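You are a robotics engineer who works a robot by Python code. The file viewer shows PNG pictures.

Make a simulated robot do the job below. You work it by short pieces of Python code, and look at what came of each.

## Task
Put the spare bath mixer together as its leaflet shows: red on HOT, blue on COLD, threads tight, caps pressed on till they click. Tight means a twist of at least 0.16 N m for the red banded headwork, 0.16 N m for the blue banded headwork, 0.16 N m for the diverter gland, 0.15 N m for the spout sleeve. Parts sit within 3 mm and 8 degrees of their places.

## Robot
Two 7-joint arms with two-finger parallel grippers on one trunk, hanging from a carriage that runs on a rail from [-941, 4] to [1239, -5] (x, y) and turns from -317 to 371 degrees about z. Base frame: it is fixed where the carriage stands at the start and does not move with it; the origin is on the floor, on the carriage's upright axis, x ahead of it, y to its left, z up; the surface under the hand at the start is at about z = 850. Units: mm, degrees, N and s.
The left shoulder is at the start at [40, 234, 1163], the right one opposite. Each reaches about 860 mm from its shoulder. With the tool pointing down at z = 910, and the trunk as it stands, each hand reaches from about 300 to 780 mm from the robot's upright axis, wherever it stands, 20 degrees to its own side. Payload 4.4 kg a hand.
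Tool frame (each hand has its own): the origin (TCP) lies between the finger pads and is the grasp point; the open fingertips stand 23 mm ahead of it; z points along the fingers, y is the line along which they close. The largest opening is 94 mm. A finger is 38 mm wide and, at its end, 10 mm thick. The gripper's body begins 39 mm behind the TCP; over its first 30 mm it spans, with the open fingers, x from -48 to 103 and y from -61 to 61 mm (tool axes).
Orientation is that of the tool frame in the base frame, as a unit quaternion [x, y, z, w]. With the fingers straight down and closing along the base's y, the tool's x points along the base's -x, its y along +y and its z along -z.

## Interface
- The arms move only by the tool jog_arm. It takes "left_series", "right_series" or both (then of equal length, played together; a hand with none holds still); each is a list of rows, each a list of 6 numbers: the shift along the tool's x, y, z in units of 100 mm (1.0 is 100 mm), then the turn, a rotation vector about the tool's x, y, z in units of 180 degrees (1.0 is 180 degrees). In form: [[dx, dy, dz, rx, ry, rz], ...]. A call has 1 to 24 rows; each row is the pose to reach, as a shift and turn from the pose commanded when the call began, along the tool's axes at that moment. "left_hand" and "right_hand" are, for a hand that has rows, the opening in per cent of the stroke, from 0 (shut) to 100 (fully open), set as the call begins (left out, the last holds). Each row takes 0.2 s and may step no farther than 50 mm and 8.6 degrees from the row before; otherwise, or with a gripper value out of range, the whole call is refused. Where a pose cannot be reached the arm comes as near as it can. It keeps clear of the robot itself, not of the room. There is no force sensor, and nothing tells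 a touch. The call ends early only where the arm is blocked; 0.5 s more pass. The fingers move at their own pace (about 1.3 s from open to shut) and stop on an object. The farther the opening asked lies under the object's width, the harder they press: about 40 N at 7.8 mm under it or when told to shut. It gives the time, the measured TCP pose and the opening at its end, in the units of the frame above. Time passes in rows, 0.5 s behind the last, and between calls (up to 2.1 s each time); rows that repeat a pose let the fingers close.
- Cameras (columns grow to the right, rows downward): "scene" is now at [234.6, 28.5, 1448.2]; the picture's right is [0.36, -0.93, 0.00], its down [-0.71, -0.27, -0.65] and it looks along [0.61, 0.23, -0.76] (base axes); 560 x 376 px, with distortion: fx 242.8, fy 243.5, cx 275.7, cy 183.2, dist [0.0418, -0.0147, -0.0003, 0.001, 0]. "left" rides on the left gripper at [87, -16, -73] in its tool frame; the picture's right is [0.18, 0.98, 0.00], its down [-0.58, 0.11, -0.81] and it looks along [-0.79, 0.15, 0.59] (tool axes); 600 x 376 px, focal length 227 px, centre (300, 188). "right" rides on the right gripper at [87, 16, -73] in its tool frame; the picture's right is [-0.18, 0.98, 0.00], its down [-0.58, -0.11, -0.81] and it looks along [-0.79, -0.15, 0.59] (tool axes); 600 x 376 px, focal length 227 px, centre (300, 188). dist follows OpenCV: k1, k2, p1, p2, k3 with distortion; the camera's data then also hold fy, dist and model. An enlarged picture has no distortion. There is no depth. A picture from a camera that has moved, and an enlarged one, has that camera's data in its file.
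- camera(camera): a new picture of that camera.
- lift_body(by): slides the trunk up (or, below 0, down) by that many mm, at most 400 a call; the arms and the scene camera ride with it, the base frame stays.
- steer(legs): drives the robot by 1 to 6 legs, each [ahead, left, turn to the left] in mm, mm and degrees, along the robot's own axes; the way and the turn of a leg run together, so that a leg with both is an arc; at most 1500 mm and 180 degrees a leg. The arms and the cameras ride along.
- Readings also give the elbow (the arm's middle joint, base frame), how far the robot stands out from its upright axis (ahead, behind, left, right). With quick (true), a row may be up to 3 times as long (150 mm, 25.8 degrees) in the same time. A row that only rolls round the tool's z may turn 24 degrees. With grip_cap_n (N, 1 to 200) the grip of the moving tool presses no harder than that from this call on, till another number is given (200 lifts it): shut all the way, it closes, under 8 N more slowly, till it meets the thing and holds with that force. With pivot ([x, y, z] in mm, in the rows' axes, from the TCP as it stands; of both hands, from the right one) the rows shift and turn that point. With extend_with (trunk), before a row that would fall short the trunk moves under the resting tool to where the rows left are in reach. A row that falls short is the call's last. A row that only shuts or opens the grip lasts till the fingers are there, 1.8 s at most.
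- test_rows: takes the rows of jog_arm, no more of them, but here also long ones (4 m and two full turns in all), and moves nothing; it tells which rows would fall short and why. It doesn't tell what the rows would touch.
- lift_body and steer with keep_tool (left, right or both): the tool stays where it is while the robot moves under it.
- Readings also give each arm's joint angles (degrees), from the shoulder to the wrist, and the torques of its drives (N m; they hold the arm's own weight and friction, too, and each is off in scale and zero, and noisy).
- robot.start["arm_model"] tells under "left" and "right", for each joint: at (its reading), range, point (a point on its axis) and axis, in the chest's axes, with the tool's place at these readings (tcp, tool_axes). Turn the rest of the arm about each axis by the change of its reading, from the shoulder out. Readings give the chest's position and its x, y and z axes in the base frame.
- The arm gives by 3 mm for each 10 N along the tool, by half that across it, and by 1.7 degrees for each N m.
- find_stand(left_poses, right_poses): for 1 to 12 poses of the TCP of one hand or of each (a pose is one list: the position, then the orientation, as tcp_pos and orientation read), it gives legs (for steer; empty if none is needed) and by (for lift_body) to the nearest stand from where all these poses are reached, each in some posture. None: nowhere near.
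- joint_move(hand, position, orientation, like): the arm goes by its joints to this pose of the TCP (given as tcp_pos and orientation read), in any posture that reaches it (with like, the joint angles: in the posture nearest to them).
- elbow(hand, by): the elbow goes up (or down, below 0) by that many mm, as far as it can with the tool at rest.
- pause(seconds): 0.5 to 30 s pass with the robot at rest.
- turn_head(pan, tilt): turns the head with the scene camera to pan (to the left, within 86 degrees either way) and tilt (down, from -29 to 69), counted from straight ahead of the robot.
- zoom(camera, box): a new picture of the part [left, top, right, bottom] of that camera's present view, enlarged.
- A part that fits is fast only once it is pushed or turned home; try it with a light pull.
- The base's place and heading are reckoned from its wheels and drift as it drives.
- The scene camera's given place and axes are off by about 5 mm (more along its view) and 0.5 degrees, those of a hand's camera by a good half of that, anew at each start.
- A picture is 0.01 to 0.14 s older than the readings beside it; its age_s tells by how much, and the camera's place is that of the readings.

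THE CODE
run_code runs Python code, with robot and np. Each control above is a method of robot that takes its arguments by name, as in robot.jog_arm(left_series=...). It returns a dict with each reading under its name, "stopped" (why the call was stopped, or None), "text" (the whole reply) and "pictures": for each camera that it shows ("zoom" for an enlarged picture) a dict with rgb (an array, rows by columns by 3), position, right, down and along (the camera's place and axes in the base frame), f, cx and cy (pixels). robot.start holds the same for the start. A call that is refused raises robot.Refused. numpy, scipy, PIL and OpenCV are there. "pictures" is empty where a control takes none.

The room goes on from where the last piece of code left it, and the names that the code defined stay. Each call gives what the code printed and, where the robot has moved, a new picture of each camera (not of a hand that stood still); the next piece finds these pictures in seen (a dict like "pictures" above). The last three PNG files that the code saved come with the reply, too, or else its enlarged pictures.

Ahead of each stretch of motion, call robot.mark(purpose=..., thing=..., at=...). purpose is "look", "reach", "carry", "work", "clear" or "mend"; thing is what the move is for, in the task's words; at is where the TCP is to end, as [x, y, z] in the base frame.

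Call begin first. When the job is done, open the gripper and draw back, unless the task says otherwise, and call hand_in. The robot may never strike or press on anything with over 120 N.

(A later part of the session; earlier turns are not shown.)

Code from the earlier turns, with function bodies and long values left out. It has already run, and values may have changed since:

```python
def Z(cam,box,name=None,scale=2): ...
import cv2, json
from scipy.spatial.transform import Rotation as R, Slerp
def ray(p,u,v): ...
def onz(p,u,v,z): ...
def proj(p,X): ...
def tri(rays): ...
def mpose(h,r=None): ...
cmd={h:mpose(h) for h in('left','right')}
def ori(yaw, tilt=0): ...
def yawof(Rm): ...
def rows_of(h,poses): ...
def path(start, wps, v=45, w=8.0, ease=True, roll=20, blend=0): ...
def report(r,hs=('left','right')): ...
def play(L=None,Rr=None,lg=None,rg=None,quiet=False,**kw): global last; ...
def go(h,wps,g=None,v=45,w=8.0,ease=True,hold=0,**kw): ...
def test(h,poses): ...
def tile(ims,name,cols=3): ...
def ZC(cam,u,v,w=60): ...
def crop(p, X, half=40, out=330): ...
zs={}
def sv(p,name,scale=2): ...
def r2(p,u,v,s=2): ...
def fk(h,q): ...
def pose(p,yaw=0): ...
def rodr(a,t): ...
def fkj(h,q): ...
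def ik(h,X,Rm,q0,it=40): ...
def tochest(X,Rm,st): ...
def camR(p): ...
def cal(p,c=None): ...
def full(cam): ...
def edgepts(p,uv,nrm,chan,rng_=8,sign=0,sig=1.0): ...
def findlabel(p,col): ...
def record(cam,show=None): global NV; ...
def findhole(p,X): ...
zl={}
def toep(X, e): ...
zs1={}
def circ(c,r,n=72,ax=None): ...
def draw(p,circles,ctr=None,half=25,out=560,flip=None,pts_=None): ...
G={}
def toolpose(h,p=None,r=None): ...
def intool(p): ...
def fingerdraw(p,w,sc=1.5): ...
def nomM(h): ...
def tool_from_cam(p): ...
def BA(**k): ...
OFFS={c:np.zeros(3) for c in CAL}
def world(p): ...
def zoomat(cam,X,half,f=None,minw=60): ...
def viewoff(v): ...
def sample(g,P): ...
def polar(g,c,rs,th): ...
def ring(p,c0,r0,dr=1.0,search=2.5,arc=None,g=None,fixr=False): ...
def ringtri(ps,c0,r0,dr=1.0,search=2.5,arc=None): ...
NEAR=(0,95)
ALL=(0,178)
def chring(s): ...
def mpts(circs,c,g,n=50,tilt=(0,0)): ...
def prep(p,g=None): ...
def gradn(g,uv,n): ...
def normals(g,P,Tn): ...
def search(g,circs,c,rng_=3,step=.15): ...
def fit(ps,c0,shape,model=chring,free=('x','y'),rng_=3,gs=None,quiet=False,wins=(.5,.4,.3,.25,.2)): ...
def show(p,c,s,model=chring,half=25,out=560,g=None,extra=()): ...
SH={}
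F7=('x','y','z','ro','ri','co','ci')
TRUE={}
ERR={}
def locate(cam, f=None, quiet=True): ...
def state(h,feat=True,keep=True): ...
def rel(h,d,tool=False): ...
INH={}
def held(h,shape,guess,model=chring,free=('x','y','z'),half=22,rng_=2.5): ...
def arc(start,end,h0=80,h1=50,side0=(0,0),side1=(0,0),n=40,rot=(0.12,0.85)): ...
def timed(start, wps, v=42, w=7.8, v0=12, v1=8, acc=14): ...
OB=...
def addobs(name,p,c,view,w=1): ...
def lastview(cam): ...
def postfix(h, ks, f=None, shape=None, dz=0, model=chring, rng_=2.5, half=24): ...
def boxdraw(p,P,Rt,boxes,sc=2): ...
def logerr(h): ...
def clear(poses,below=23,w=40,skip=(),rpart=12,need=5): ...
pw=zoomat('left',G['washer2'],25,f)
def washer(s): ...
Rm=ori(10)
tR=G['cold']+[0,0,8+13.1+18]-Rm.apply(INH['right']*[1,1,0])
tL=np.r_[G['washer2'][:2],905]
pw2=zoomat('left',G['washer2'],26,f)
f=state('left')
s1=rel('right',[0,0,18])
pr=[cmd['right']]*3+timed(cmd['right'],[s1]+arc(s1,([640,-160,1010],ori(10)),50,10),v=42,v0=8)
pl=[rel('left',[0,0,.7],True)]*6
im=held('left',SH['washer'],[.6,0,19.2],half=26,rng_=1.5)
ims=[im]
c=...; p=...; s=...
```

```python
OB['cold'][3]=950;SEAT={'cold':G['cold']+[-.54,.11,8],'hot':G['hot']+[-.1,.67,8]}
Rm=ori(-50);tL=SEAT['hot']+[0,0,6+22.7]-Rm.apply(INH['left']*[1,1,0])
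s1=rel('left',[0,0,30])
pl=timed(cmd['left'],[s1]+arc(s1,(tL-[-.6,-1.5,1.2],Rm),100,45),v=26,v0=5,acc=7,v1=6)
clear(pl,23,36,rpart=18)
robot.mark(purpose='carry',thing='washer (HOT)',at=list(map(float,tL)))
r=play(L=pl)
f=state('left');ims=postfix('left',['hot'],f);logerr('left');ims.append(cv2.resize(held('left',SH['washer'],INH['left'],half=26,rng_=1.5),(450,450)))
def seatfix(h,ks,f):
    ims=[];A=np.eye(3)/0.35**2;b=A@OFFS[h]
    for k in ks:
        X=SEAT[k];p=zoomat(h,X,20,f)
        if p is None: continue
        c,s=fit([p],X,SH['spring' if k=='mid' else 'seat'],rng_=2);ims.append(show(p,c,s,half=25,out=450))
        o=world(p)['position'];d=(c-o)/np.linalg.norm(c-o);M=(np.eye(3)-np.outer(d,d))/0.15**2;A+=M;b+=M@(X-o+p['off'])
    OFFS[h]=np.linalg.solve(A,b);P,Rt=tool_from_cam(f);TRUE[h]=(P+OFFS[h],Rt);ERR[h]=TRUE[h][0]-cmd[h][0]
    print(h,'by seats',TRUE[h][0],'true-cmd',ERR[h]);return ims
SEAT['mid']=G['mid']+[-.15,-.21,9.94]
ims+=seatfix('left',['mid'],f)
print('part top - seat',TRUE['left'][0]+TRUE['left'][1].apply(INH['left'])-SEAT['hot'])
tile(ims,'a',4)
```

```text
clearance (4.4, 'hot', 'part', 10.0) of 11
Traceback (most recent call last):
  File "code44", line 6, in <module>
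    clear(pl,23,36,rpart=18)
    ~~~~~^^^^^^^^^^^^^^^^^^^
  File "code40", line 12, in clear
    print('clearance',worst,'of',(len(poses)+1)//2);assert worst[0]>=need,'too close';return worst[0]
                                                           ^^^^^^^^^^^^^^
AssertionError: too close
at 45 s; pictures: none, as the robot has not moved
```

```python
clear(pl[:-1],23,36,rpart=18)
robot.mark(purpose='carry',thing='washer (HOT)',at=list(map(float,tL)))
r=play(L=pl)
f=state('left');ims=postfix('left',['hot'],f);logerr('left');ims.append(cv2.resize(held('left',SH['washer'],INH['left'],half=26,rng_=1.5),(450,450)))
def seatfix(h,ks,f):
    ims=[];A=np.eye(3)/0.35**2;b=A@OFFS[h]
    for k in ks:
        X=SEAT[k];p=zoomat(h,X,20,f)
        if p is None: continue
        c,s=fit([p],X,SH['spring' if k=='mid' else 'seat'],rng_=2);ims.append(show(p,c,s,half=25,out=450))
        o=world(p)['position'];d=(c-o)/np.linalg.norm(c-o);M=(np.eye(3)-np.outer(d,d))/0.15**2;A+=M;b+=M@(X-o+p['off'])
    OFFS[h]=np.linalg.solve(A,b);P,Rt=tool_from_cam(f);TRUE[h]=(P+OFFS[h],Rt);ERR[h]=TRUE[h][0]-cmd[h][0]
    print(h,'by seats',TRUE[h][0],'true-cmd',ERR[h]);return ims
SEAT['mid']=G['mid']+[-.15,-.21,9.94]
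ims+=seatfix('left',['mid'],f)
print('part top - seat',TRUE['left'][0]+TRUE['left'][1].apply(INH['left'])-SEAT['hot'])
tile(ims,'a',4)
```

```text
clearance (10.2, 'hot', 'fing', 9.0) of 10
left t 47.8 pos [689.4 242.4 978.8] yaw -50.3 dev [-0.94 -1.28  1.44] [-0.15 -0.06 -0.31] grip 33.9 q [105.1, 51.4, -113.0, 117.4, 93.4, -75.8, 13.1] tq [15.53, -3.52, 8.66, -0.28, -0.13, 0.02, 0.0]
left true [690.01 241.57 978.84] true-cmd [-0.33 -2.11  1.47] rot [-0.09  0.14 -0.17] | cam [-1.41 -0.85  0.55] tcp [-0.94 -1.28  1.44] feat 2
  fit [689.72 241.52 941.86] {} q [0.64]
left by posts [689.86 241.75 978.66] true-cmd [-0.48 -1.93  1.29]
  fit [688.78 242.86 958.66] {} q [0.79]
left held at [ 0.11 -0.03 19.26]
  fit [688.93 166.59 951.89] {} q [0.5]
left by seats [689.93 241.82 978.62] true-cmd [-0.41 -1.86  1.26]
part top - seat [ 0.43 -0.61  9.49]
at 48 s; pictures: scene, left, a.png
```

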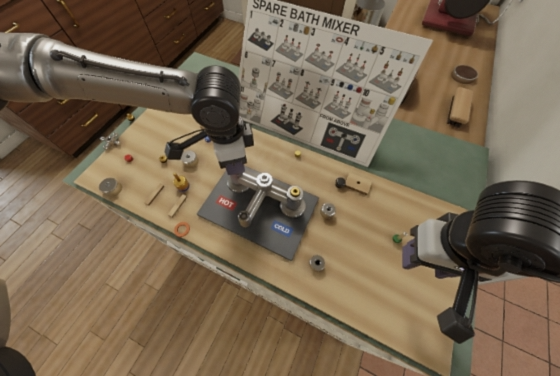

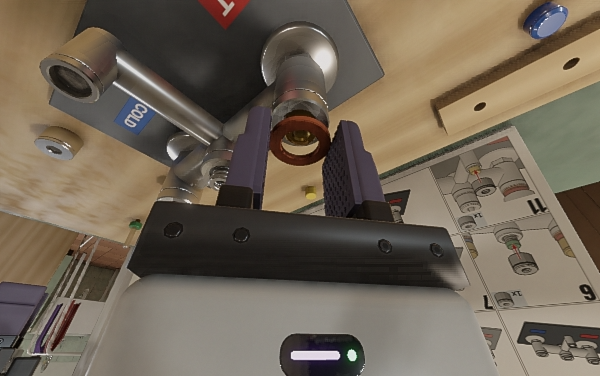

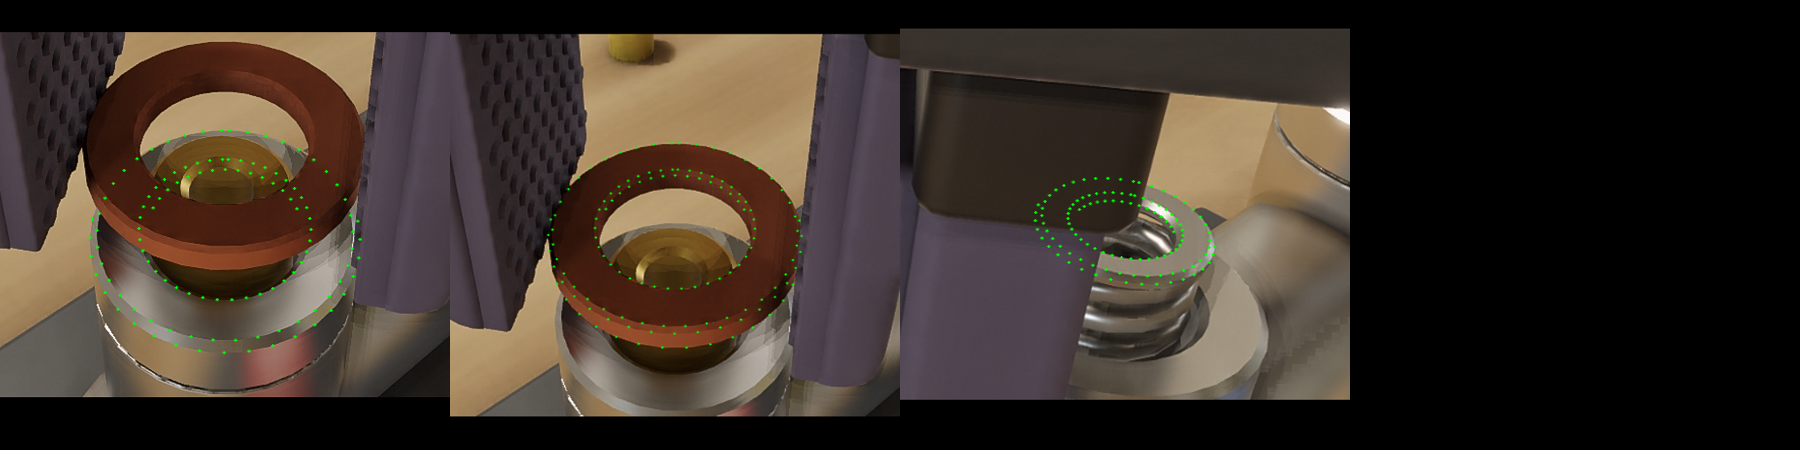

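```python
robot.mark(purpose='carry',thing='washer (HOT)',at=list(map(float,cmd['left'][0]+[0,0,-13.6])))
pl=timed(cmd['left'],[rel('left',[-.2,.25,-3]),rel('left',[-.2,.25,-13.6])],v=4,v0=3,v1=2,acc=2)
r=play(L=pl)
f=state('left');ims=postfix('left',['hot'],f);logerr('left');ims.append(cv2.resize(held('left',SH['washer'],INH['left'],half=26,rng_=1.5),(450,450)))
print('part top - post',TRUE['left'][0]+TRUE['left'][1].apply(INH['left'])-G['hot'])
tile(ims,'a',2)
```

```text
left t 49.0 pos [689.7 243.  965.5] yaw -50.2 dev [-0.44 -0.93  1.74] [-0.15 -0.06 -0.21] grip 33.9 q [103.6, 51.4, -113.5, 117.3, 91.8, -74.7, 13.3] tq [14.62, -4.02, 7.94, -0.52, -0.16, 0.14, 0.0]
left true [689.86 242.24 964.93] true-cmd [-0.28 -1.69  1.16] rot [-0.1  -0.06 -0.26] | cam [-0.75 -1.43  0.2 ] tcp [-0.44 -0.93  1.74] feat 2
  fit [692.05 239.52 941.86] {} q [0.3]
left by posts [688.52 243.46 963.23] true-cmd [-1.62 -0.47 -0.54]
  fit [689.38 242.47 944.54] {} q [0.66]
left held at [ 0.02 -0.02 19.43]
part top - post [-0.95  1.63  1.93]
at 49 s; pictures: scene, left, a.png
```

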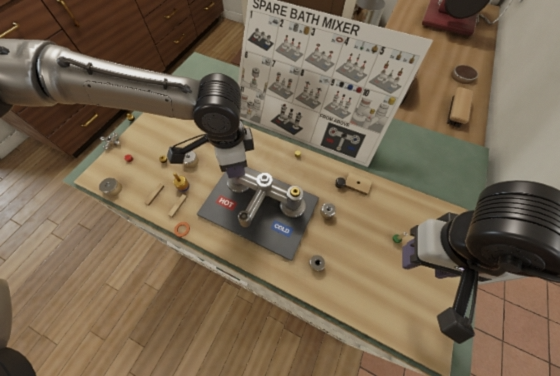

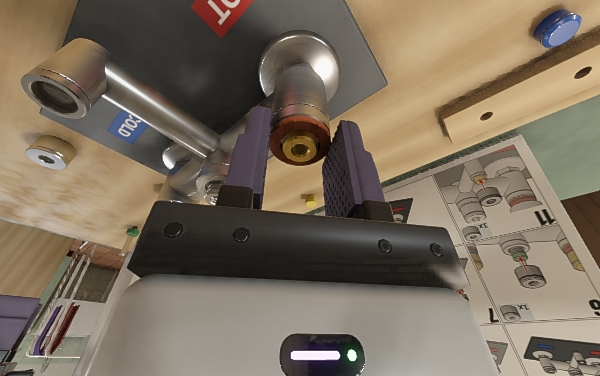

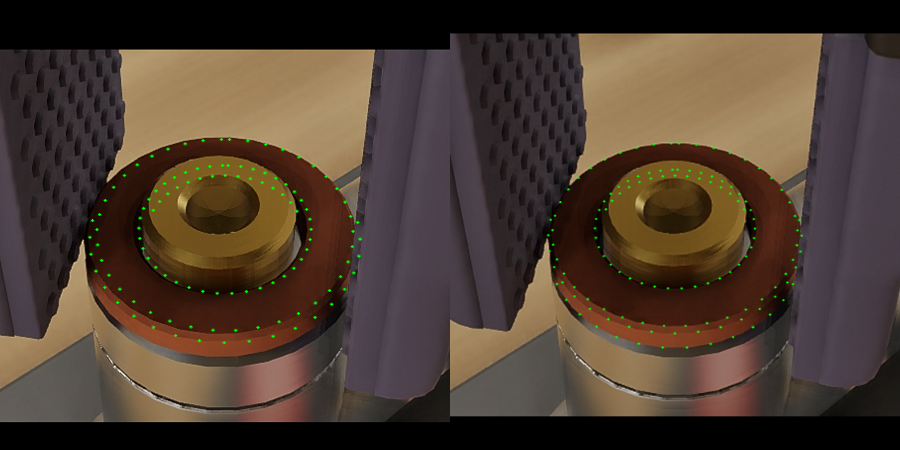

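```python
g=world(full('scene'));print('stick end',onz(g,171,215,868),'stick2',onz(g,147,203,868),'plate corner',onz(g,198,214,871))
OB['stick1']=[*onz(g,171,215,868)[:2],8,870];OB['plate']=[*(onz(g,198,214,871)[:2]+[10,-10]),14,871]
tL=np.r_[G['washer1'][:2],903];s1=rel('left',[0,0,18])
pl=[cmd['left']]*3+timed(cmd['left'],[s1]+arc(s1,(tL-[-1,-1.2,.5],ori(-15)),40,130,side0=(-20,0)),v=38,v0=8,acc=12,v1=8)
clear(pl[5:],23,50);test('left',pl)
robot.mark(purpose='reach',thing='washer',at=list(map(float,tL)))
r=play(L=pl,lg=50)
f=state('left');p=zoomat('left',G['washer1'],28,f)
c,s=fit([p],G['washer1'],SH['washer'],free=('x','y','z'),rng_=2);print('in tool',TRUE['left'][1].inv().apply(c-TRUE['left'][0]))
c2,s=fit([p],np.r_[G['washer1'][:2],864.6],SH['washer'],rng_=2);print('in tool',TRUE['left'][1].inv().apply(c2-TRUE['left'][0]))
ims=[show(p,c,s,half=30)]
p=zoomat('scene',G['hot']+[0,0,8],25,None,50);c3,s=fit([p],G['hot']+[0,0,8],SH['seat'],rng_=1.5);print(c3-G['hot']);ims.append(show(p,c3,s,extra=[(G['hot']+[0,0,3.7],17)]))
tile(ims,'a',2)
```

```text
stick end [542.47 344.75 868.  ] stick2 [543.03 415.69 868.  ] plate corner [571.22 287.26 871.  ]
clearance (9.5, 'stick1', 'fing', 8.0) of 9
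left hand would fall short: row 11, 12 (row 11: joint 4 at its end (1 is at the shoulder); short by 8.0 mm and 1.0 degrees; another posture of the arm reaches the last pose; with extend_with the robot looks for a place from which the rows are in reach)
left t 52.2 pos [540.4 299.4 958.3] yaw -15.3 dev [13.76 -4.76 55.8 ] [-0.33  0.16 -0.29] grip 50.3 q [105.2, 74.0, -117.1, 143.7, 82.7, -79.1, 53.6] tq [8.59, -4.77, 6.36, 1.14, 0.06, -0.12, -0.04]
left true [540.9  298.53 957.61] true-cmd [14.25 -5.63 55.11] rot [-0.35  0.34 -0.34] | cam [14.75 -6.5  54.42] tcp [13.76 -4.76 55.8 ] feat 0
  fit [524.93 302.77 864.68] {} q [0.76]
in tool [16.13  0.57 92.99]
  fit [524.96 302.78 864.6 ] {} q [0.76]
in tool [16.1   0.58 93.08]
  fit [689.32 242.48 949.86] {} q [0.97]
[-0.13  0.69  8.  ]
at 52 s; pictures: scene, left, a.png
```

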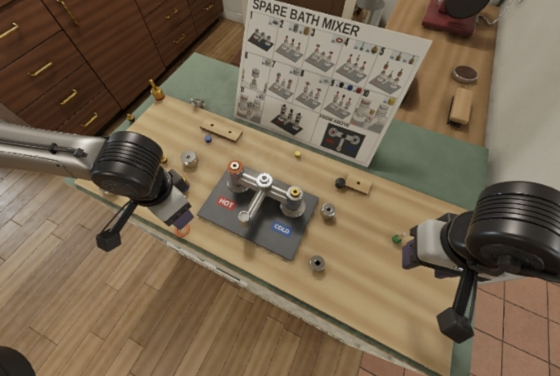

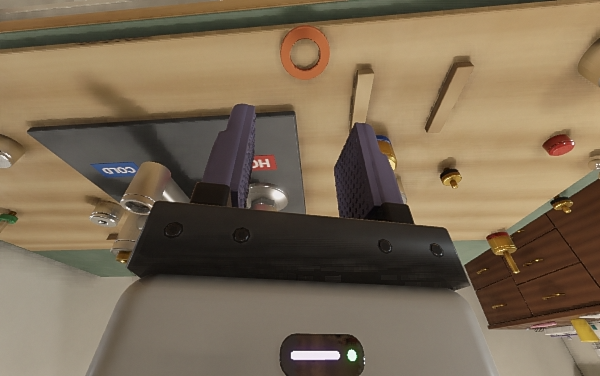

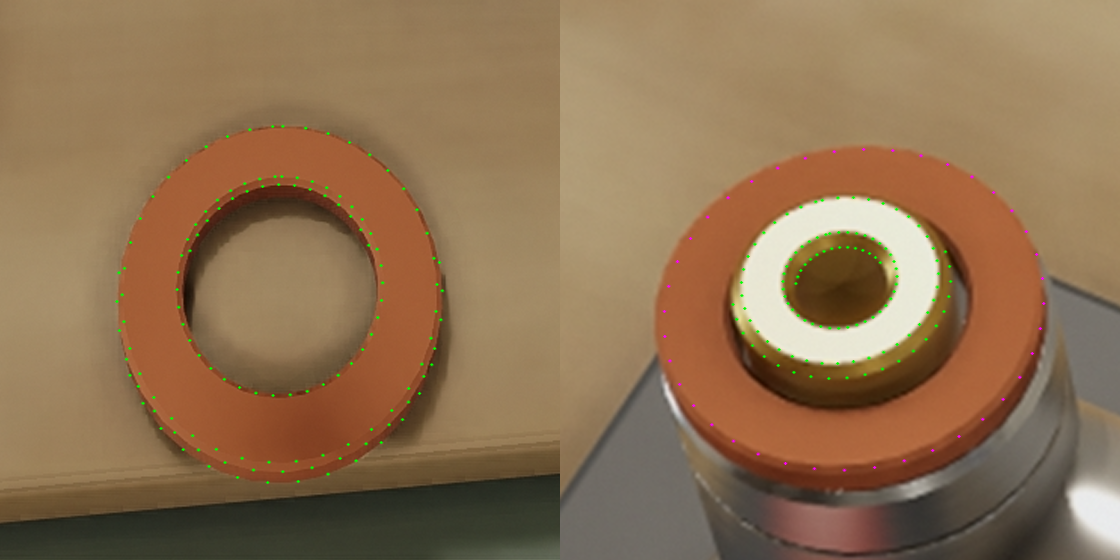

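```python
G['washer1']=c2.copy()
def reach_ok(h,poses):
    for i in range(0,len(poses),24):
        r=robot.test_rows(**{h+'_series':rows_of(h,poses[i:i+24] if i==0 else poses[i:i+24])})
        if 'fall short' in r['text']: print(r['text']);return False
    return True
robot.mark(purpose='reach',thing='washer',at=list(map(float,tL)))
r=robot.lift_body(by=70,keep_tool='both');last=r;print(r['text'])
def resync(h):
    f=state(h);cmd[h]=(TRUE[h][0].copy(),TRUE[h][1]);ERR[h]=np.zeros(3);return f
f=resync('left');resync('right')
p=zoomat('left',G['washer1'],28,f);c,s=fit([p],G['washer1'],SH['washer'],rng_=2.5);print('in tool',TRUE['left'][1].inv().apply(c-TRUE['left'][0]))
record('scene');OFFS['scene']=np.zeros(3)
tile([show(p,c,s,half=30)],'a',1)
print(test('left',timed(cmd['left'],[(np.r_[c[:2],884],ori(-15))]))['text'])
```

```text
time: 54.0
left_tcp_pos: [541.2, 298.6, 957.3]
left_orientation: [0.134, 0.991, -0.003, -0.002]
left_grip_width: 50.3
left_joint angles: [99.4, 70.6, -125.7, 140.5, 71.1, -70.6, 56.2]
left_joint torques: [9.71, -2.82, 6.75, 2.7, 0.12, -0.02, -0.03]
left_elbow: [419.2, 581.7, 1236.0]
right_tcp_pos: [638.0, -159.2, 1009.7]
right_orientation: [-0.087, 0.996, 0.0, -0.002]
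right_grip_width: 40.5
right_joint angles: [91.0, 44.1, -102.0, 125.8, -95.9, 80.5, -107.5]
right_joint torques: [18.44, 0.15, 7.74, -0.02, 0.11, 0.02, 0.13]
right_elbow: [568.3, -474.2, 1224.1]
trunk travel left (down, up): [-369.0, 401.0]
robot x, y, heading: [237.4, -2.9, 0.4]
stands out: [454.0, 94.0, 653.0, 545.0]
chest position: [233.3, -0.7, 1229.5]
chest axes: [[1.0, 0.0078, 0.0], [-0.0078, 1.0, 0.0], [0.0, 0.0, 1.0]]
head pan, tilt: [25.0, 62.0]
left true [541.15 297.95 956.81] true-cmd [14.51 -6.21 54.31] rot [-0.34  0.41 -0.39] | cam [14.46 -6.86 53.82] tcp [14.56 -5.56 54.8 ] feat 0
right true [ 638.14 -158.   1009.69] true-cmd [-1.86  2.   -0.31] rot [-0.05  0.2   0.15] | cam [-2.    3.11 -0.72] tcp [-2.   0.8 -0.3] feat 1
  fit [525.59 302.56 864.6 ] {} q [0.76]
in tool [15.73  1.02 92.29]
scene 36 [('cold', array([-0.1,  0.1, -0. ])), ('hot', array([-0.,  0.,  0.])), ('h0', array([-0.1,  0.1,  0. ])), ('h1', array([0. , 0.2, 0. ])), ('h2', array([0., 0., 0.]))]
every row is in reach
every row is in reach
at 54 s; pictures: scene, a.png
```

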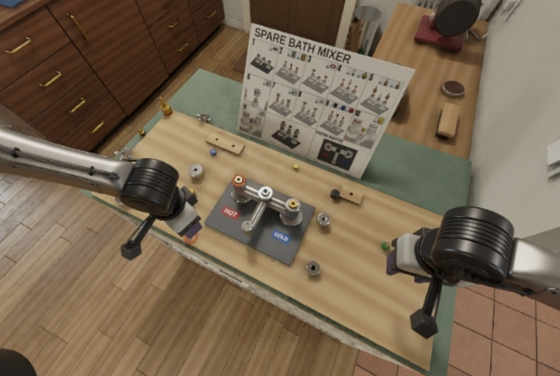

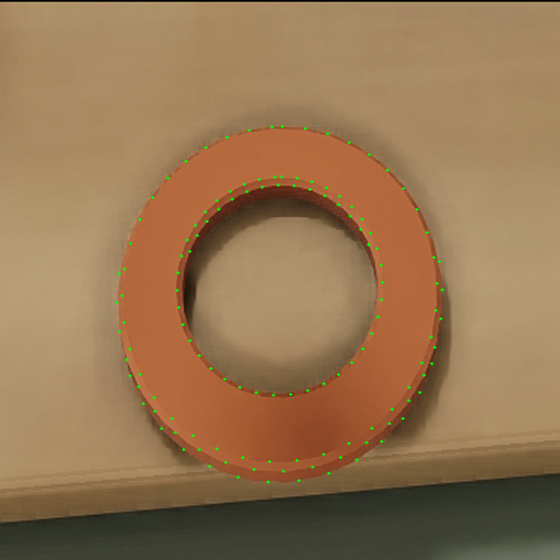

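```python
G['washer1']=c.copy()
tL=np.r_[c[:2],893.];pl=timed(cmd['left'],arc(cmd['left'],(tL,ori(-15)),-15,30),v=28,v0=10,v1=6,acc=9)
assert reach_ok('left',pl);clear(pl,23,50)
robot.mark(purpose='reach',thing='washer',at=list(map(float,tL)))
r=play(L=pl)
f=state('left');p=zoomat('left',G['washer1'],28,f)
c,s=fit([p],G['washer1'],SH['washer'],free=('x','y','z'),rng_=2.5);t=TRUE['left'][1].inv().apply(c-TRUE['left'][0]);print('in tool',t)
tile([show(p,c,s,half=40)],'a',1)
```

```text
clearance (0.0, 'stick1', 'fing', 4.0) of 5
Traceback (most recent call last):
  File "code49", line 4, in <module>
    assert reach_ok('left',pl);clear(pl,23,50)
                               ~~~~~^^^^^^^^^^
  File "code40", line 12, in clear
    print('clearance',worst,'of',(len(poses)+1)//2);assert worst[0]>=need,'too close';return worst[0]
                                                           ^^^^^^^^^^^^^^
AssertionError: too close
at 54 s; pictures: scene
```

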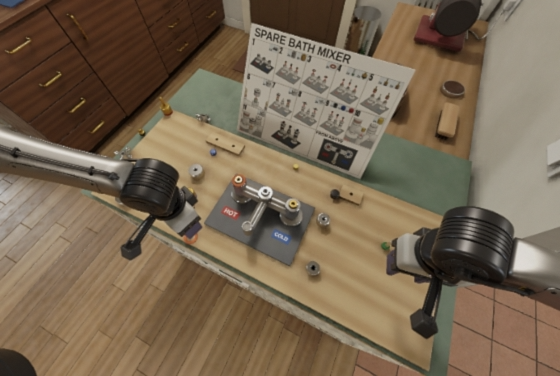

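```python
OB['stick1']=[546,345,6,868]
tL=np.r_[G['washer1'][:2],895.];pl=timed(cmd['left'],arc(cmd['left'],(tL,ori(-15)),-15,30),v=28,v0=10,v1=6,acc=9)
assert reach_ok('left',pl);clear(pl,23,44,need=3)
robot.mark(purpose='reach',thing='washer',at=list(map(float,tL)))
r=play(L=pl,lg=44)
f=state('left');p=zoomat('left',G['washer1'],45,f)
c,s=fit([p],G['washer1'],SH['washer'],free=('x','y','z'),rng_=2.5);t=TRUE['left'][1].inv().apply(c-TRUE['left'][0]);print('in tool',t)
tile([show(p,c,s,half=60,out=800,extra=[([546,345,868],6)])],'a',1)
```

```text
clearance (4.3, 'stick1', 'fing', 4.0) of 5
left t 55.6 pos [525.6 302.8 895.8] yaw -14.9 dev [0.01 0.24 0.8 ] [ 0.17 -0.48  0.07] grip 44.3 q [83.7, 70.3, -121.8, 137.7, 58.3, -67.4, 59.3] tq [8.53, 0.21, 6.24, 3.13, -0.03, 0.11, -0.02]
left true [525.91 302.96 896.9 ] true-cmd [0.32 0.4  1.9 ] rot [ 0.18 -0.51  0.09] | cam [-0.26  0.75  1.56] tcp [0.01 0.24 0.8 ] feat 4
  fit [525.59 303.3  864.62] {} q [0.78]
in tool [ 0.65  0.08 32.27]
at 56 s; pictures: scene, left, a.png
```

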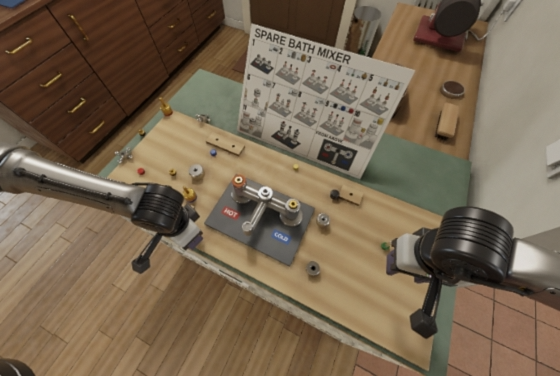

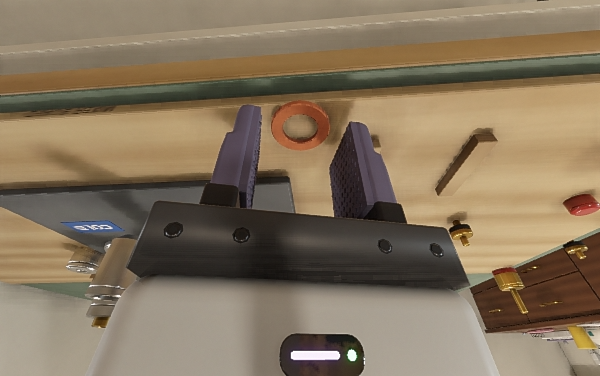

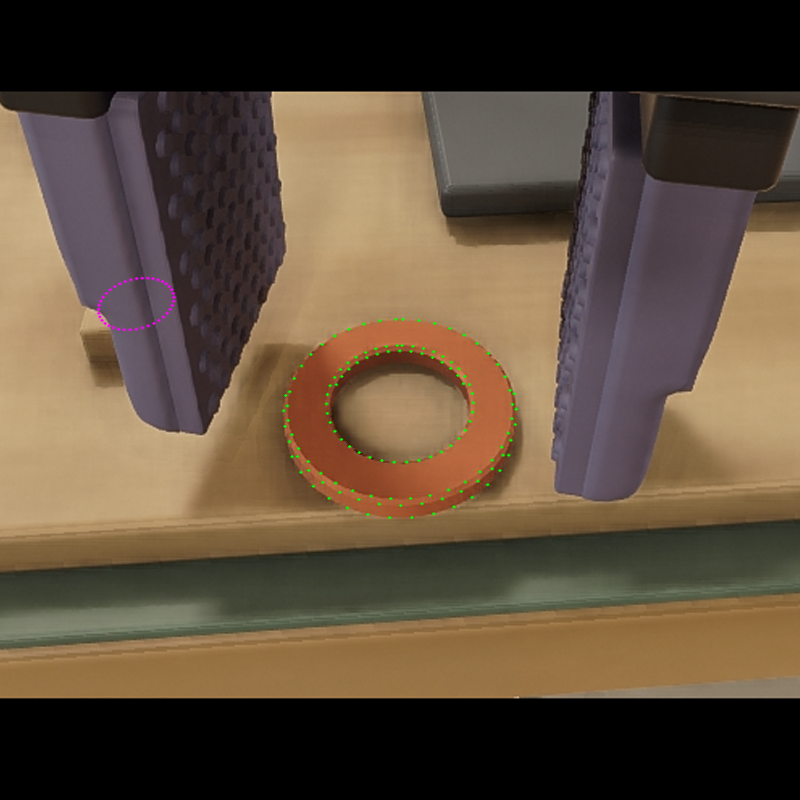

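```python
def relevel(h,k=1.0):
    d=(TRUE[h][1]*cmd[h][1].inv()).as_rotvec();cmd[h]=(cmd[h][0],R.from_rotvec(d*k)*cmd[h][1])
relevel('left')
e=(cmd['left'][0]+[0,0,-13.1],ori(-15))
robot.mark(purpose='reach',thing='washer',at=list(map(float,e[0])))
r=play(L=timed(cmd['left'],[e],v=7,v0=6,v1=2,acc=3),quiet=True)
r=play(L=[e]*4,lg=0,grip_cap_n=20)
tile([held('left',SH['washer'],[.6,0,19.2],half=26,rng_=1.5)],'a',1)
```

```text
left t 58.3 pos [525.6 305.  883.3] yaw -14.9 dev [0.01 2.44 1.4 ] [0.01 0.11 0.07] grip 33.5 q [81.9, 69.5, -122.1, 136.1, 57.4, -66.1, 59.2] tq [8.26, 1.13, 4.9, 3.05, -0.1, -0.06, 0.01]
  fit [525.87 303.74 863.52] {} q [0.83]
left held at [-0.58 -0.07 19.03]
at 58 s; pictures: scene, left, a.png
```

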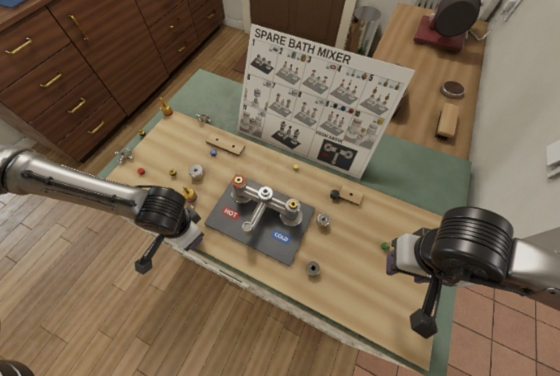

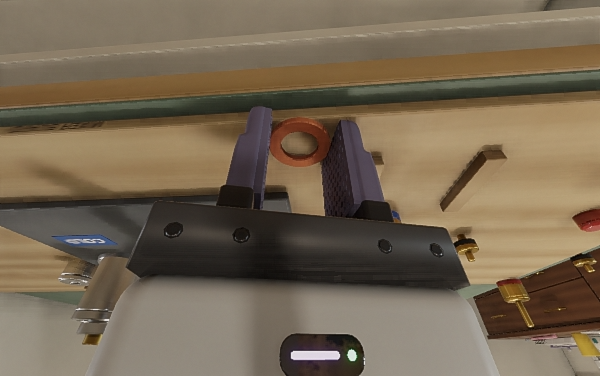

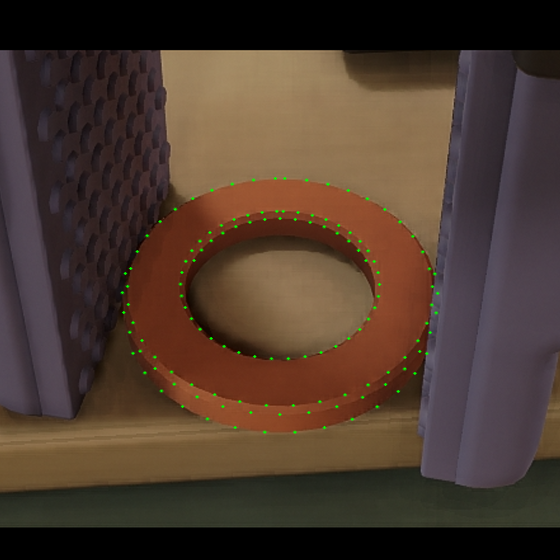

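```python
Rm=ori(-15);tL=SEAT['cold']+[0,0,6+22.7]-Rm.apply(INH['left']*[1,1,0])
s1=rel('left',[2,0,25])
pl=timed(cmd['left'],[s1]+arc(s1,(tL-[.3,0,1.5],Rm),120,60,side0=(75,0)),v=28,v0=5,acc=7,v1=6)
clear(pl[2:-1],23,36,rpart=18,need=8);assert reach_ok('left',pl)
robot.mark(purpose='carry',thing='washer (COLD)',at=list(map(float,tL)))
r=play(L=pl)
f=state('left');ims=postfix('left',['cold'],f);ims+=seatfix('left',['mid','hot'],f);logerr('left');ims.append(cv2.resize(held('left',SH['washer'],INH['left'],half=26,rng_=1.5),(450,450)))
print('part top - seat',TRUE['left'][0]+TRUE['left'][1].apply(INH['left'])-SEAT['cold'])
tile(ims,'a',4)
```

```text
clearance (10.2, 'cold', 'part', 12.0) of 13
left t 62.0 pos [688.3  93.5 976.6] yaw -14.9 dev [ 0.86  1.12 -0.69] [0.01 0.11 0.07] grip 33.5 q [90.1, 30.1, -106.7, 110.9, 84.2, -74.5, 66.2] tq [17.71, -0.65, 8.58, 0.97, -0.11, 0.16, -0.01]
left true [687.81  94.13 977.95] true-cmd [0.36 1.75 0.67] rot [-0.    0.12 -0.  ] | cam [-0.62  1.34  0.62] tcp [ 0.86  1.12 -0.69] feat 3
  fit [688.92  92.14 942.09] {} q [0.53]
left by posts [687.74  94.04 977.91] true-cmd [0.3  1.65 0.62]
  fit [689.16 166.99 951.89] {} q [0.94]
  fit [689.76 242.65 949.86] {} q [0.94]
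left by seats [687.52  93.89 977.86] true-cmd [0.08 1.5  0.58]
  fit [687.38  93.44 958.78] {} q [0.82]
left held at [-0.66 -0.12 19.12]
part top - seat [-0.19  1.44  8.65]
at 62 s; pictures: scene, left, a.png
```

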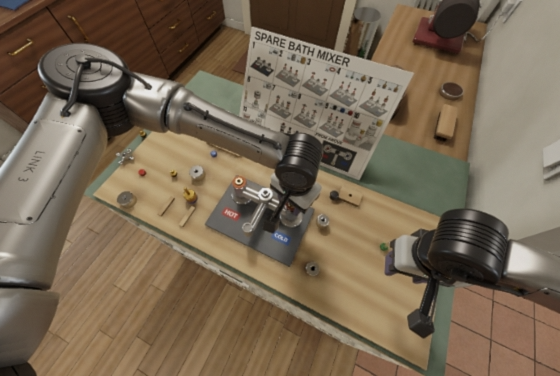

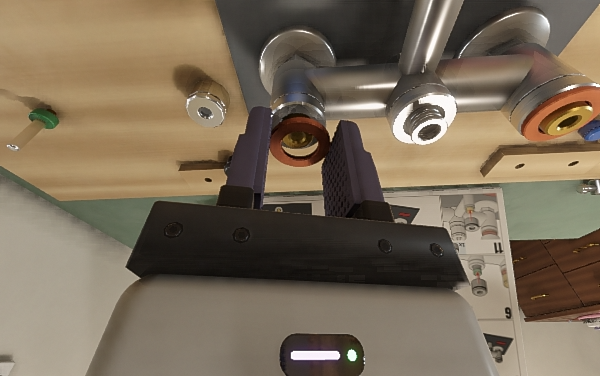

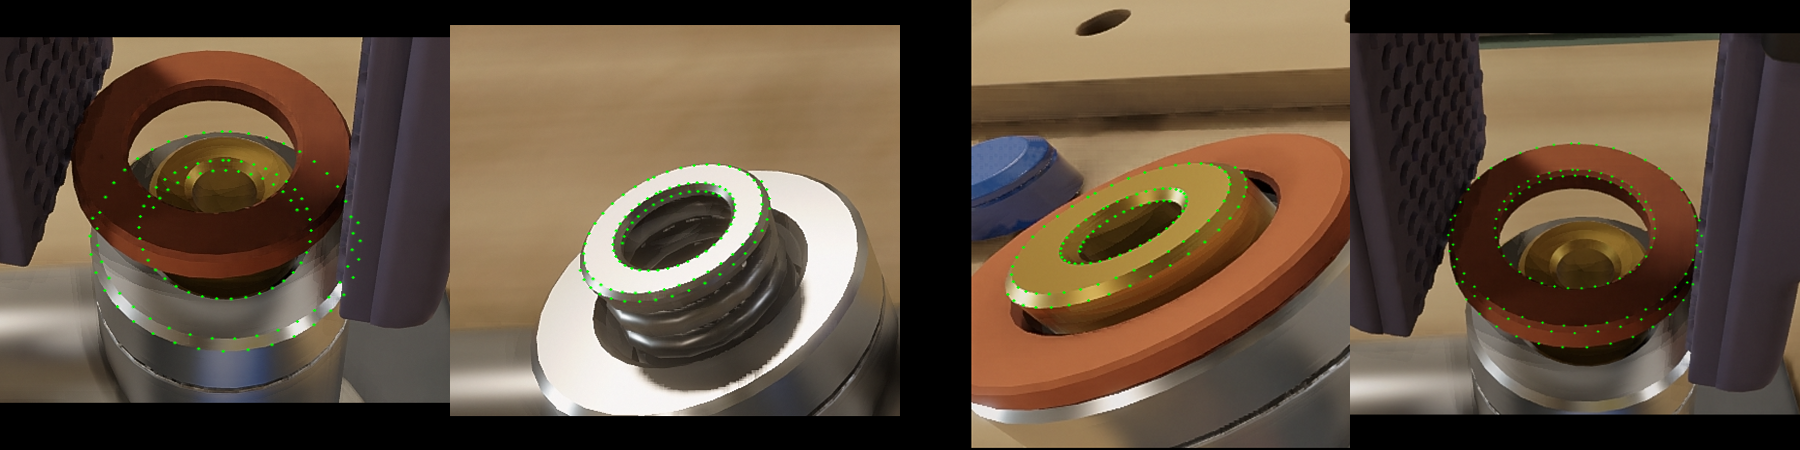

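```python
robot.mark(purpose='carry',thing='washer (COLD)',at=list(map(float,cmd['left'][0]+[.3,-1.3,-12.8])))
pl=timed(cmd['left'],[rel('left',[.3,-1.3,-2]),rel('left',[.3,-1.3,-12.8])],v=4,v0=3,v1=2,acc=2)
r=play(L=pl)
f=state('left');ims=seatfix('left',['cold','mid','hot'],f);logerr('left');ims.append(cv2.resize(held('left',SH['washer'],INH['left'],half=26,rng_=1.5),(450,450)))
print('part top - post',TRUE['left'][0]+TRUE['left'][1].apply(INH['left'])-G['cold'])
tile(ims,'a',4)
```

```text
left t 63.1 pos [687.7  92.7 964.3] yaw -14.9 dev [-0.04  1.62 -0.19] [0.01 0.11 0.07] grip 33.5 q [88.9, 29.7, -107.2, 110.1, 82.9, -73.8, 66.2] tq [17.44, -1.29, 8.32, 0.81, 0.1, 0.11, 0.01]
left true [688.76  92.85 965.43] true-cmd [1.02 1.77 0.94] rot [0.06 0.17 0.16] | cam [1.14 1.98 0.55] tcp [-0.04  1.62 -0.19] feat 3
  fit [689.05  91.96 950.09] {} q [0.88]
  fit [689.51 166.63 951.89] {} q [0.95]
  fit [689.97 242.4  949.86] {} q [0.7]
left by seats [688.29  93.04 965.3 ] true-cmd [0.55 1.95 0.81]
  fit [689.54  92.82 945.78] {} q [0.61]
left held at [-0.76 -0.07 19.25]
part top - post [0.13 0.74 3.96]
at 63 s; pictures: scene, left, a.png
```

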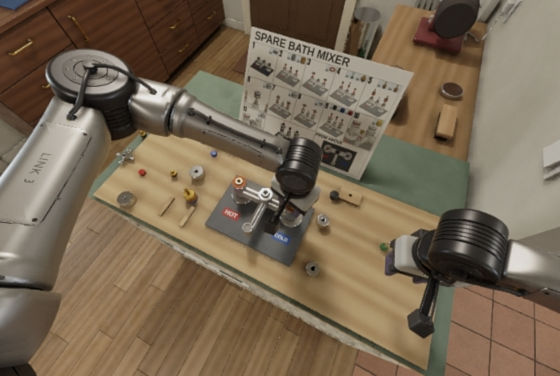

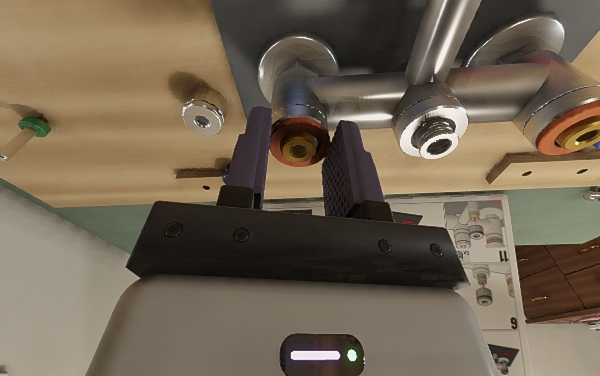

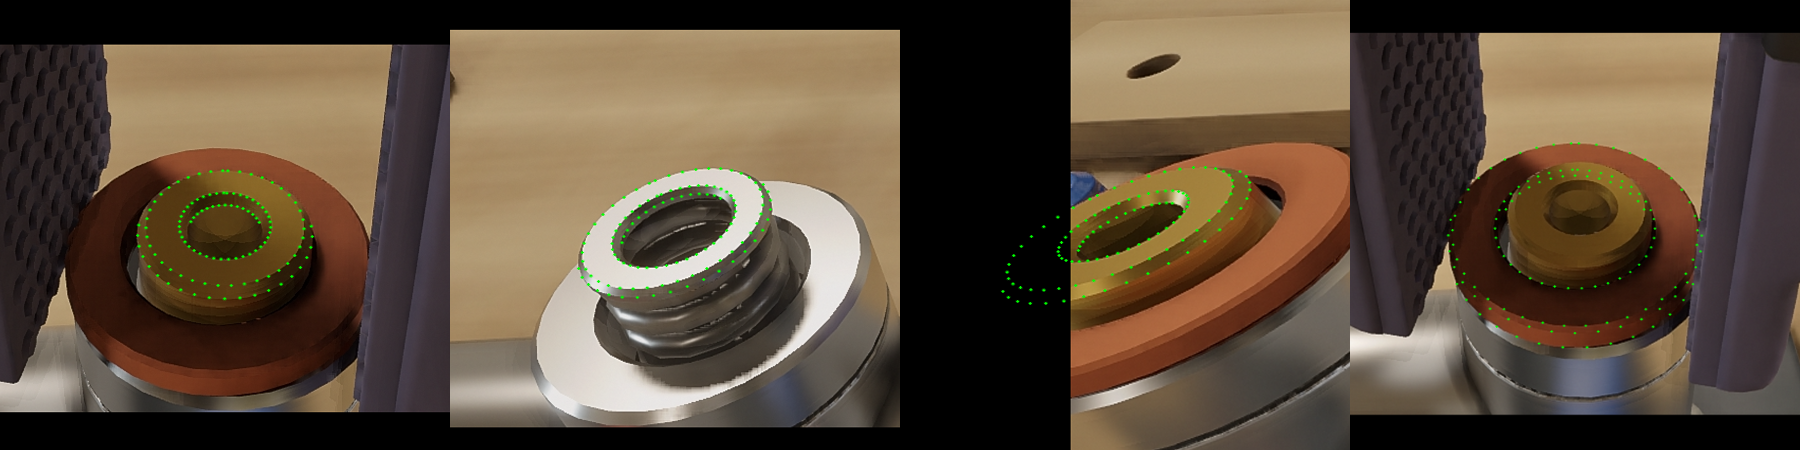

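```python
SEAT['cold']=TRUE['left'][0]*0+SEAT['cold']
def jumper(s): return [(s['ro']-s['co'],0,(0,150)),(s['ro'],-s['co'],NEAR),(s['ro'],-s['h1'],(0,75)),(s['r2'],-s['h2'],(0,70)),(s['rs']-s['cs'],s['hs'],ALL),(s['rs'],0,(0,80))]
fs_=full('scene');zs2={}
for k in('jumper1','jumper2','green','blueHW','redHW','gland'): zs2[k]=zoomat('scene',G[k]+[0,0,10 if 'HW' in k or k=='green' else 0],40 if 'HW' in k or k=='green' else 20,fs_,45)
pg=zoomat('right',G['green']+[0,0,15],40)
ims=[]
for k,ps in(('jumper1',[zs['jumper1'],zl['jumper1'],zs2['jumper1']]),('jumper2',[zs['jumper2'],zl['jumper2'],zs2['jumper2']]),('green',[zs['green'],pg,zs2['green']])):
    for p in ps: ims.append(draw(p,[(G[k],1)],half=25 if k!='green' else 45,out=500))
tile(ims,'a',3);print(G['jumper1'],G['jumper2'],G['green'])
```

```text
[658.65 455.92 872.  ] [736.33 631.61 872.  ] [ 715.38 -153.16  872.  ]
at 63 s; pictures: a.png
```

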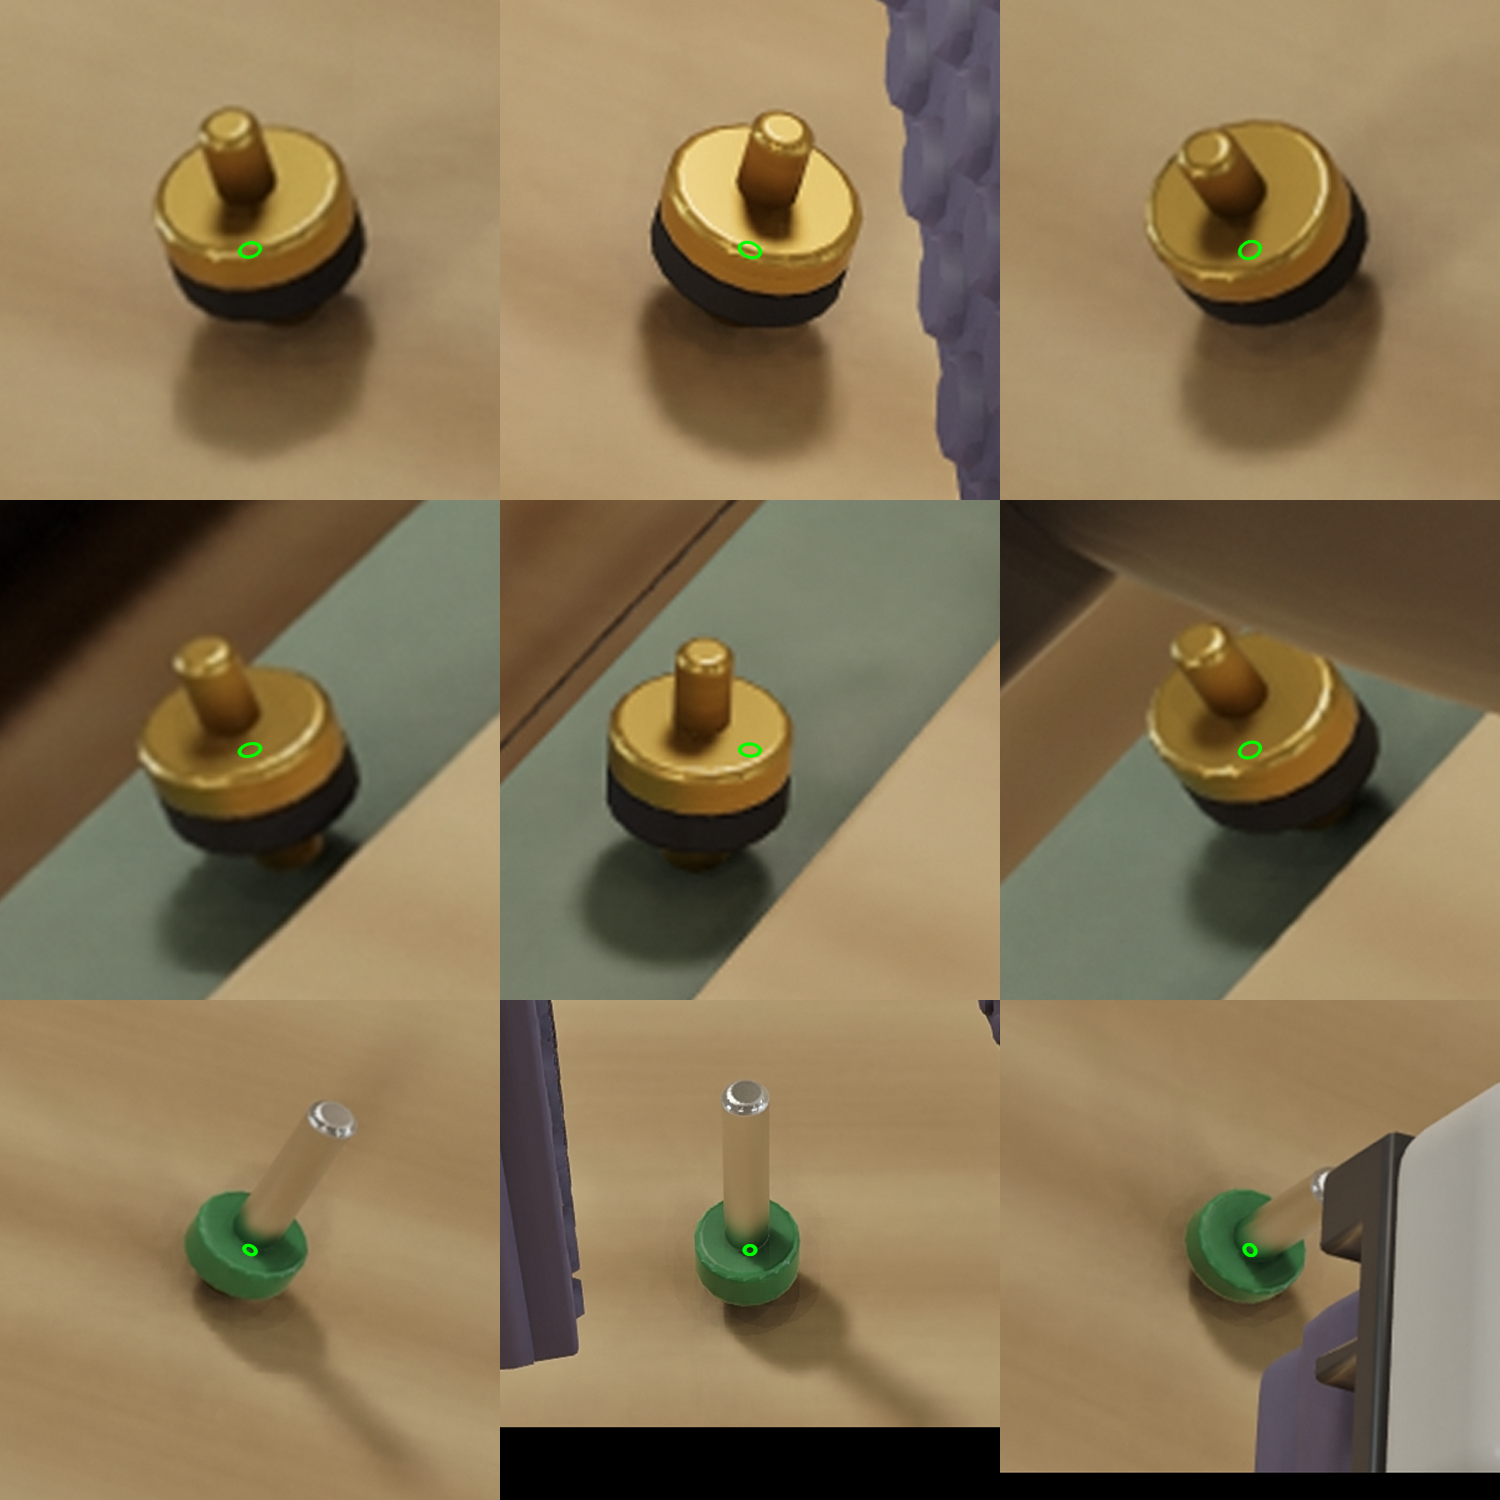

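```python
def unview(p,X,half,out,x,y):
    g=world(p);X=np.array(X,float);u,v=proj(g,X);d=(X-g['position'])@g['along'];s=out/(2*half*g['f']/d)*(1 if p['cam']=='scene' else -1)
    return ray(g,u+(x-out/2)/s,v+(y-out/2)/s)
J1=[zs['jumper1'],zl['jumper1'],zs2['jumper1']];J2=[zs['jumper2'],zl['jumper2'],zs2['jumper2']];PG=[zs['green'],pg]
def T3(ps,X,half,out,xy): return tri([unview(p,X,half,out,*q) for p,q in zip(ps,xy)])
a=T3(J1,G['jumper1'],25,500,[(229,125),(281,129),(206,151)]);b=T3(J1,G['jumper1'],25,500,[(246,190),(267,193),(238,193)]);print(a,b)
c=T3(J2,G['jumper2'],25,500,[(200,155),(204,153),(198,141)]);d=T3(J2[:2],G['jumper2'],25,500,[(230,222),(201,223)]);print(c,d)
e=T3(PG,G['green'],45,500,[(331,117),(245,91)]);f_=T3(PG,G['green'],45,500,[(252,238),(247,240)]);print(e,f_)
G['jumper1'],SH['jumper']=fit(J1,np.r_[a[0][:2],b[0][2]],dict(ro=9.3,co=.7,h1=4.5,r2=9.3,h2=9,rs=2.8,cs=.7,hs=a[0][2]-b[0][2]),jumper,free=('x','y','z','ro','h1','r2','h2','rs','hs'),rng_=1)
G['jumper2'],_=fit(J2[:2],np.r_[c[0][:2],c[0][2]-SH['jumper']['hs']],SH['jumper'],jumper,free=('x','y','z'),rng_=1)
def plunger(s): return [(s['ro']-s['co'],0,(0,140)),(s['ro'],-s['co'],NEAR),(s['ro'],-s['h1'],(0,75)),(s['rs']-s['cs'],s['hs'],ALL),(s['rs'],s['hs']-s['cs'],NEAR)]
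G['green'],SH['green']=fit(PG,np.r_[e[0][:2],f_[0][2]],dict(ro=9.3,co=.7,h1=7,rs=3.8,cs=1,hs=e[0][2]-f_[0][2]),plunger,free=('x','y','z','ro','h1','rs','hs'),rng_=1)
tile([show(p,G['jumper1'],SH['jumper'],jumper,out=500) for p in J1]+[show(p,G['jumper2'],SH['jumper'],jumper,out=500) for p in J2[:2]]+[show(pg,G['green'],SH['green'],plunger,out=500,half=40)],'a',3)
```

```text
(array([661.51, 456.53, 886.62]), [0.3680225032059645, 0.12452141500131263, 0.2639353528166147]) (array([661.2 , 456.33, 878.16]), [0.11539188268431333, 0.3314092005114474, 0.44008663108583496])
(array([742.68, 640.45, 876.83]), [0.16279315978232972, 0.15773591680055013, 0.2545043976522809]) (array([742.37, 640.09, 868.28]), [0.07254253816595312, 0.07254253816608211])
(array([ 717.82, -152.54,  909.86]), [0.21180956412823881, 0.21180956412815807]) (array([ 716.06, -152.61,  874.27]), [0.1976658012859721, 0.1976658012859917])
  fit [661.26 456.39 878.19] {'ro': 9.275, 'h1': 4.959, 'r2': 9.098, 'h2': 10.006, 'rs': 2.653, 'hs': 8.708} q [0.7, 0.7, 0.74]
  fit [743.06 640.32 867.82] {} q [0.79, 0.73]
  fit [ 716.32 -152.39  876.05] {'ro': 9.454, 'h1': 7.446, 'rs': 3.818, 'hs': 35.218} q [0.65, 0.56]
at 63 s; pictures: a.png
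```

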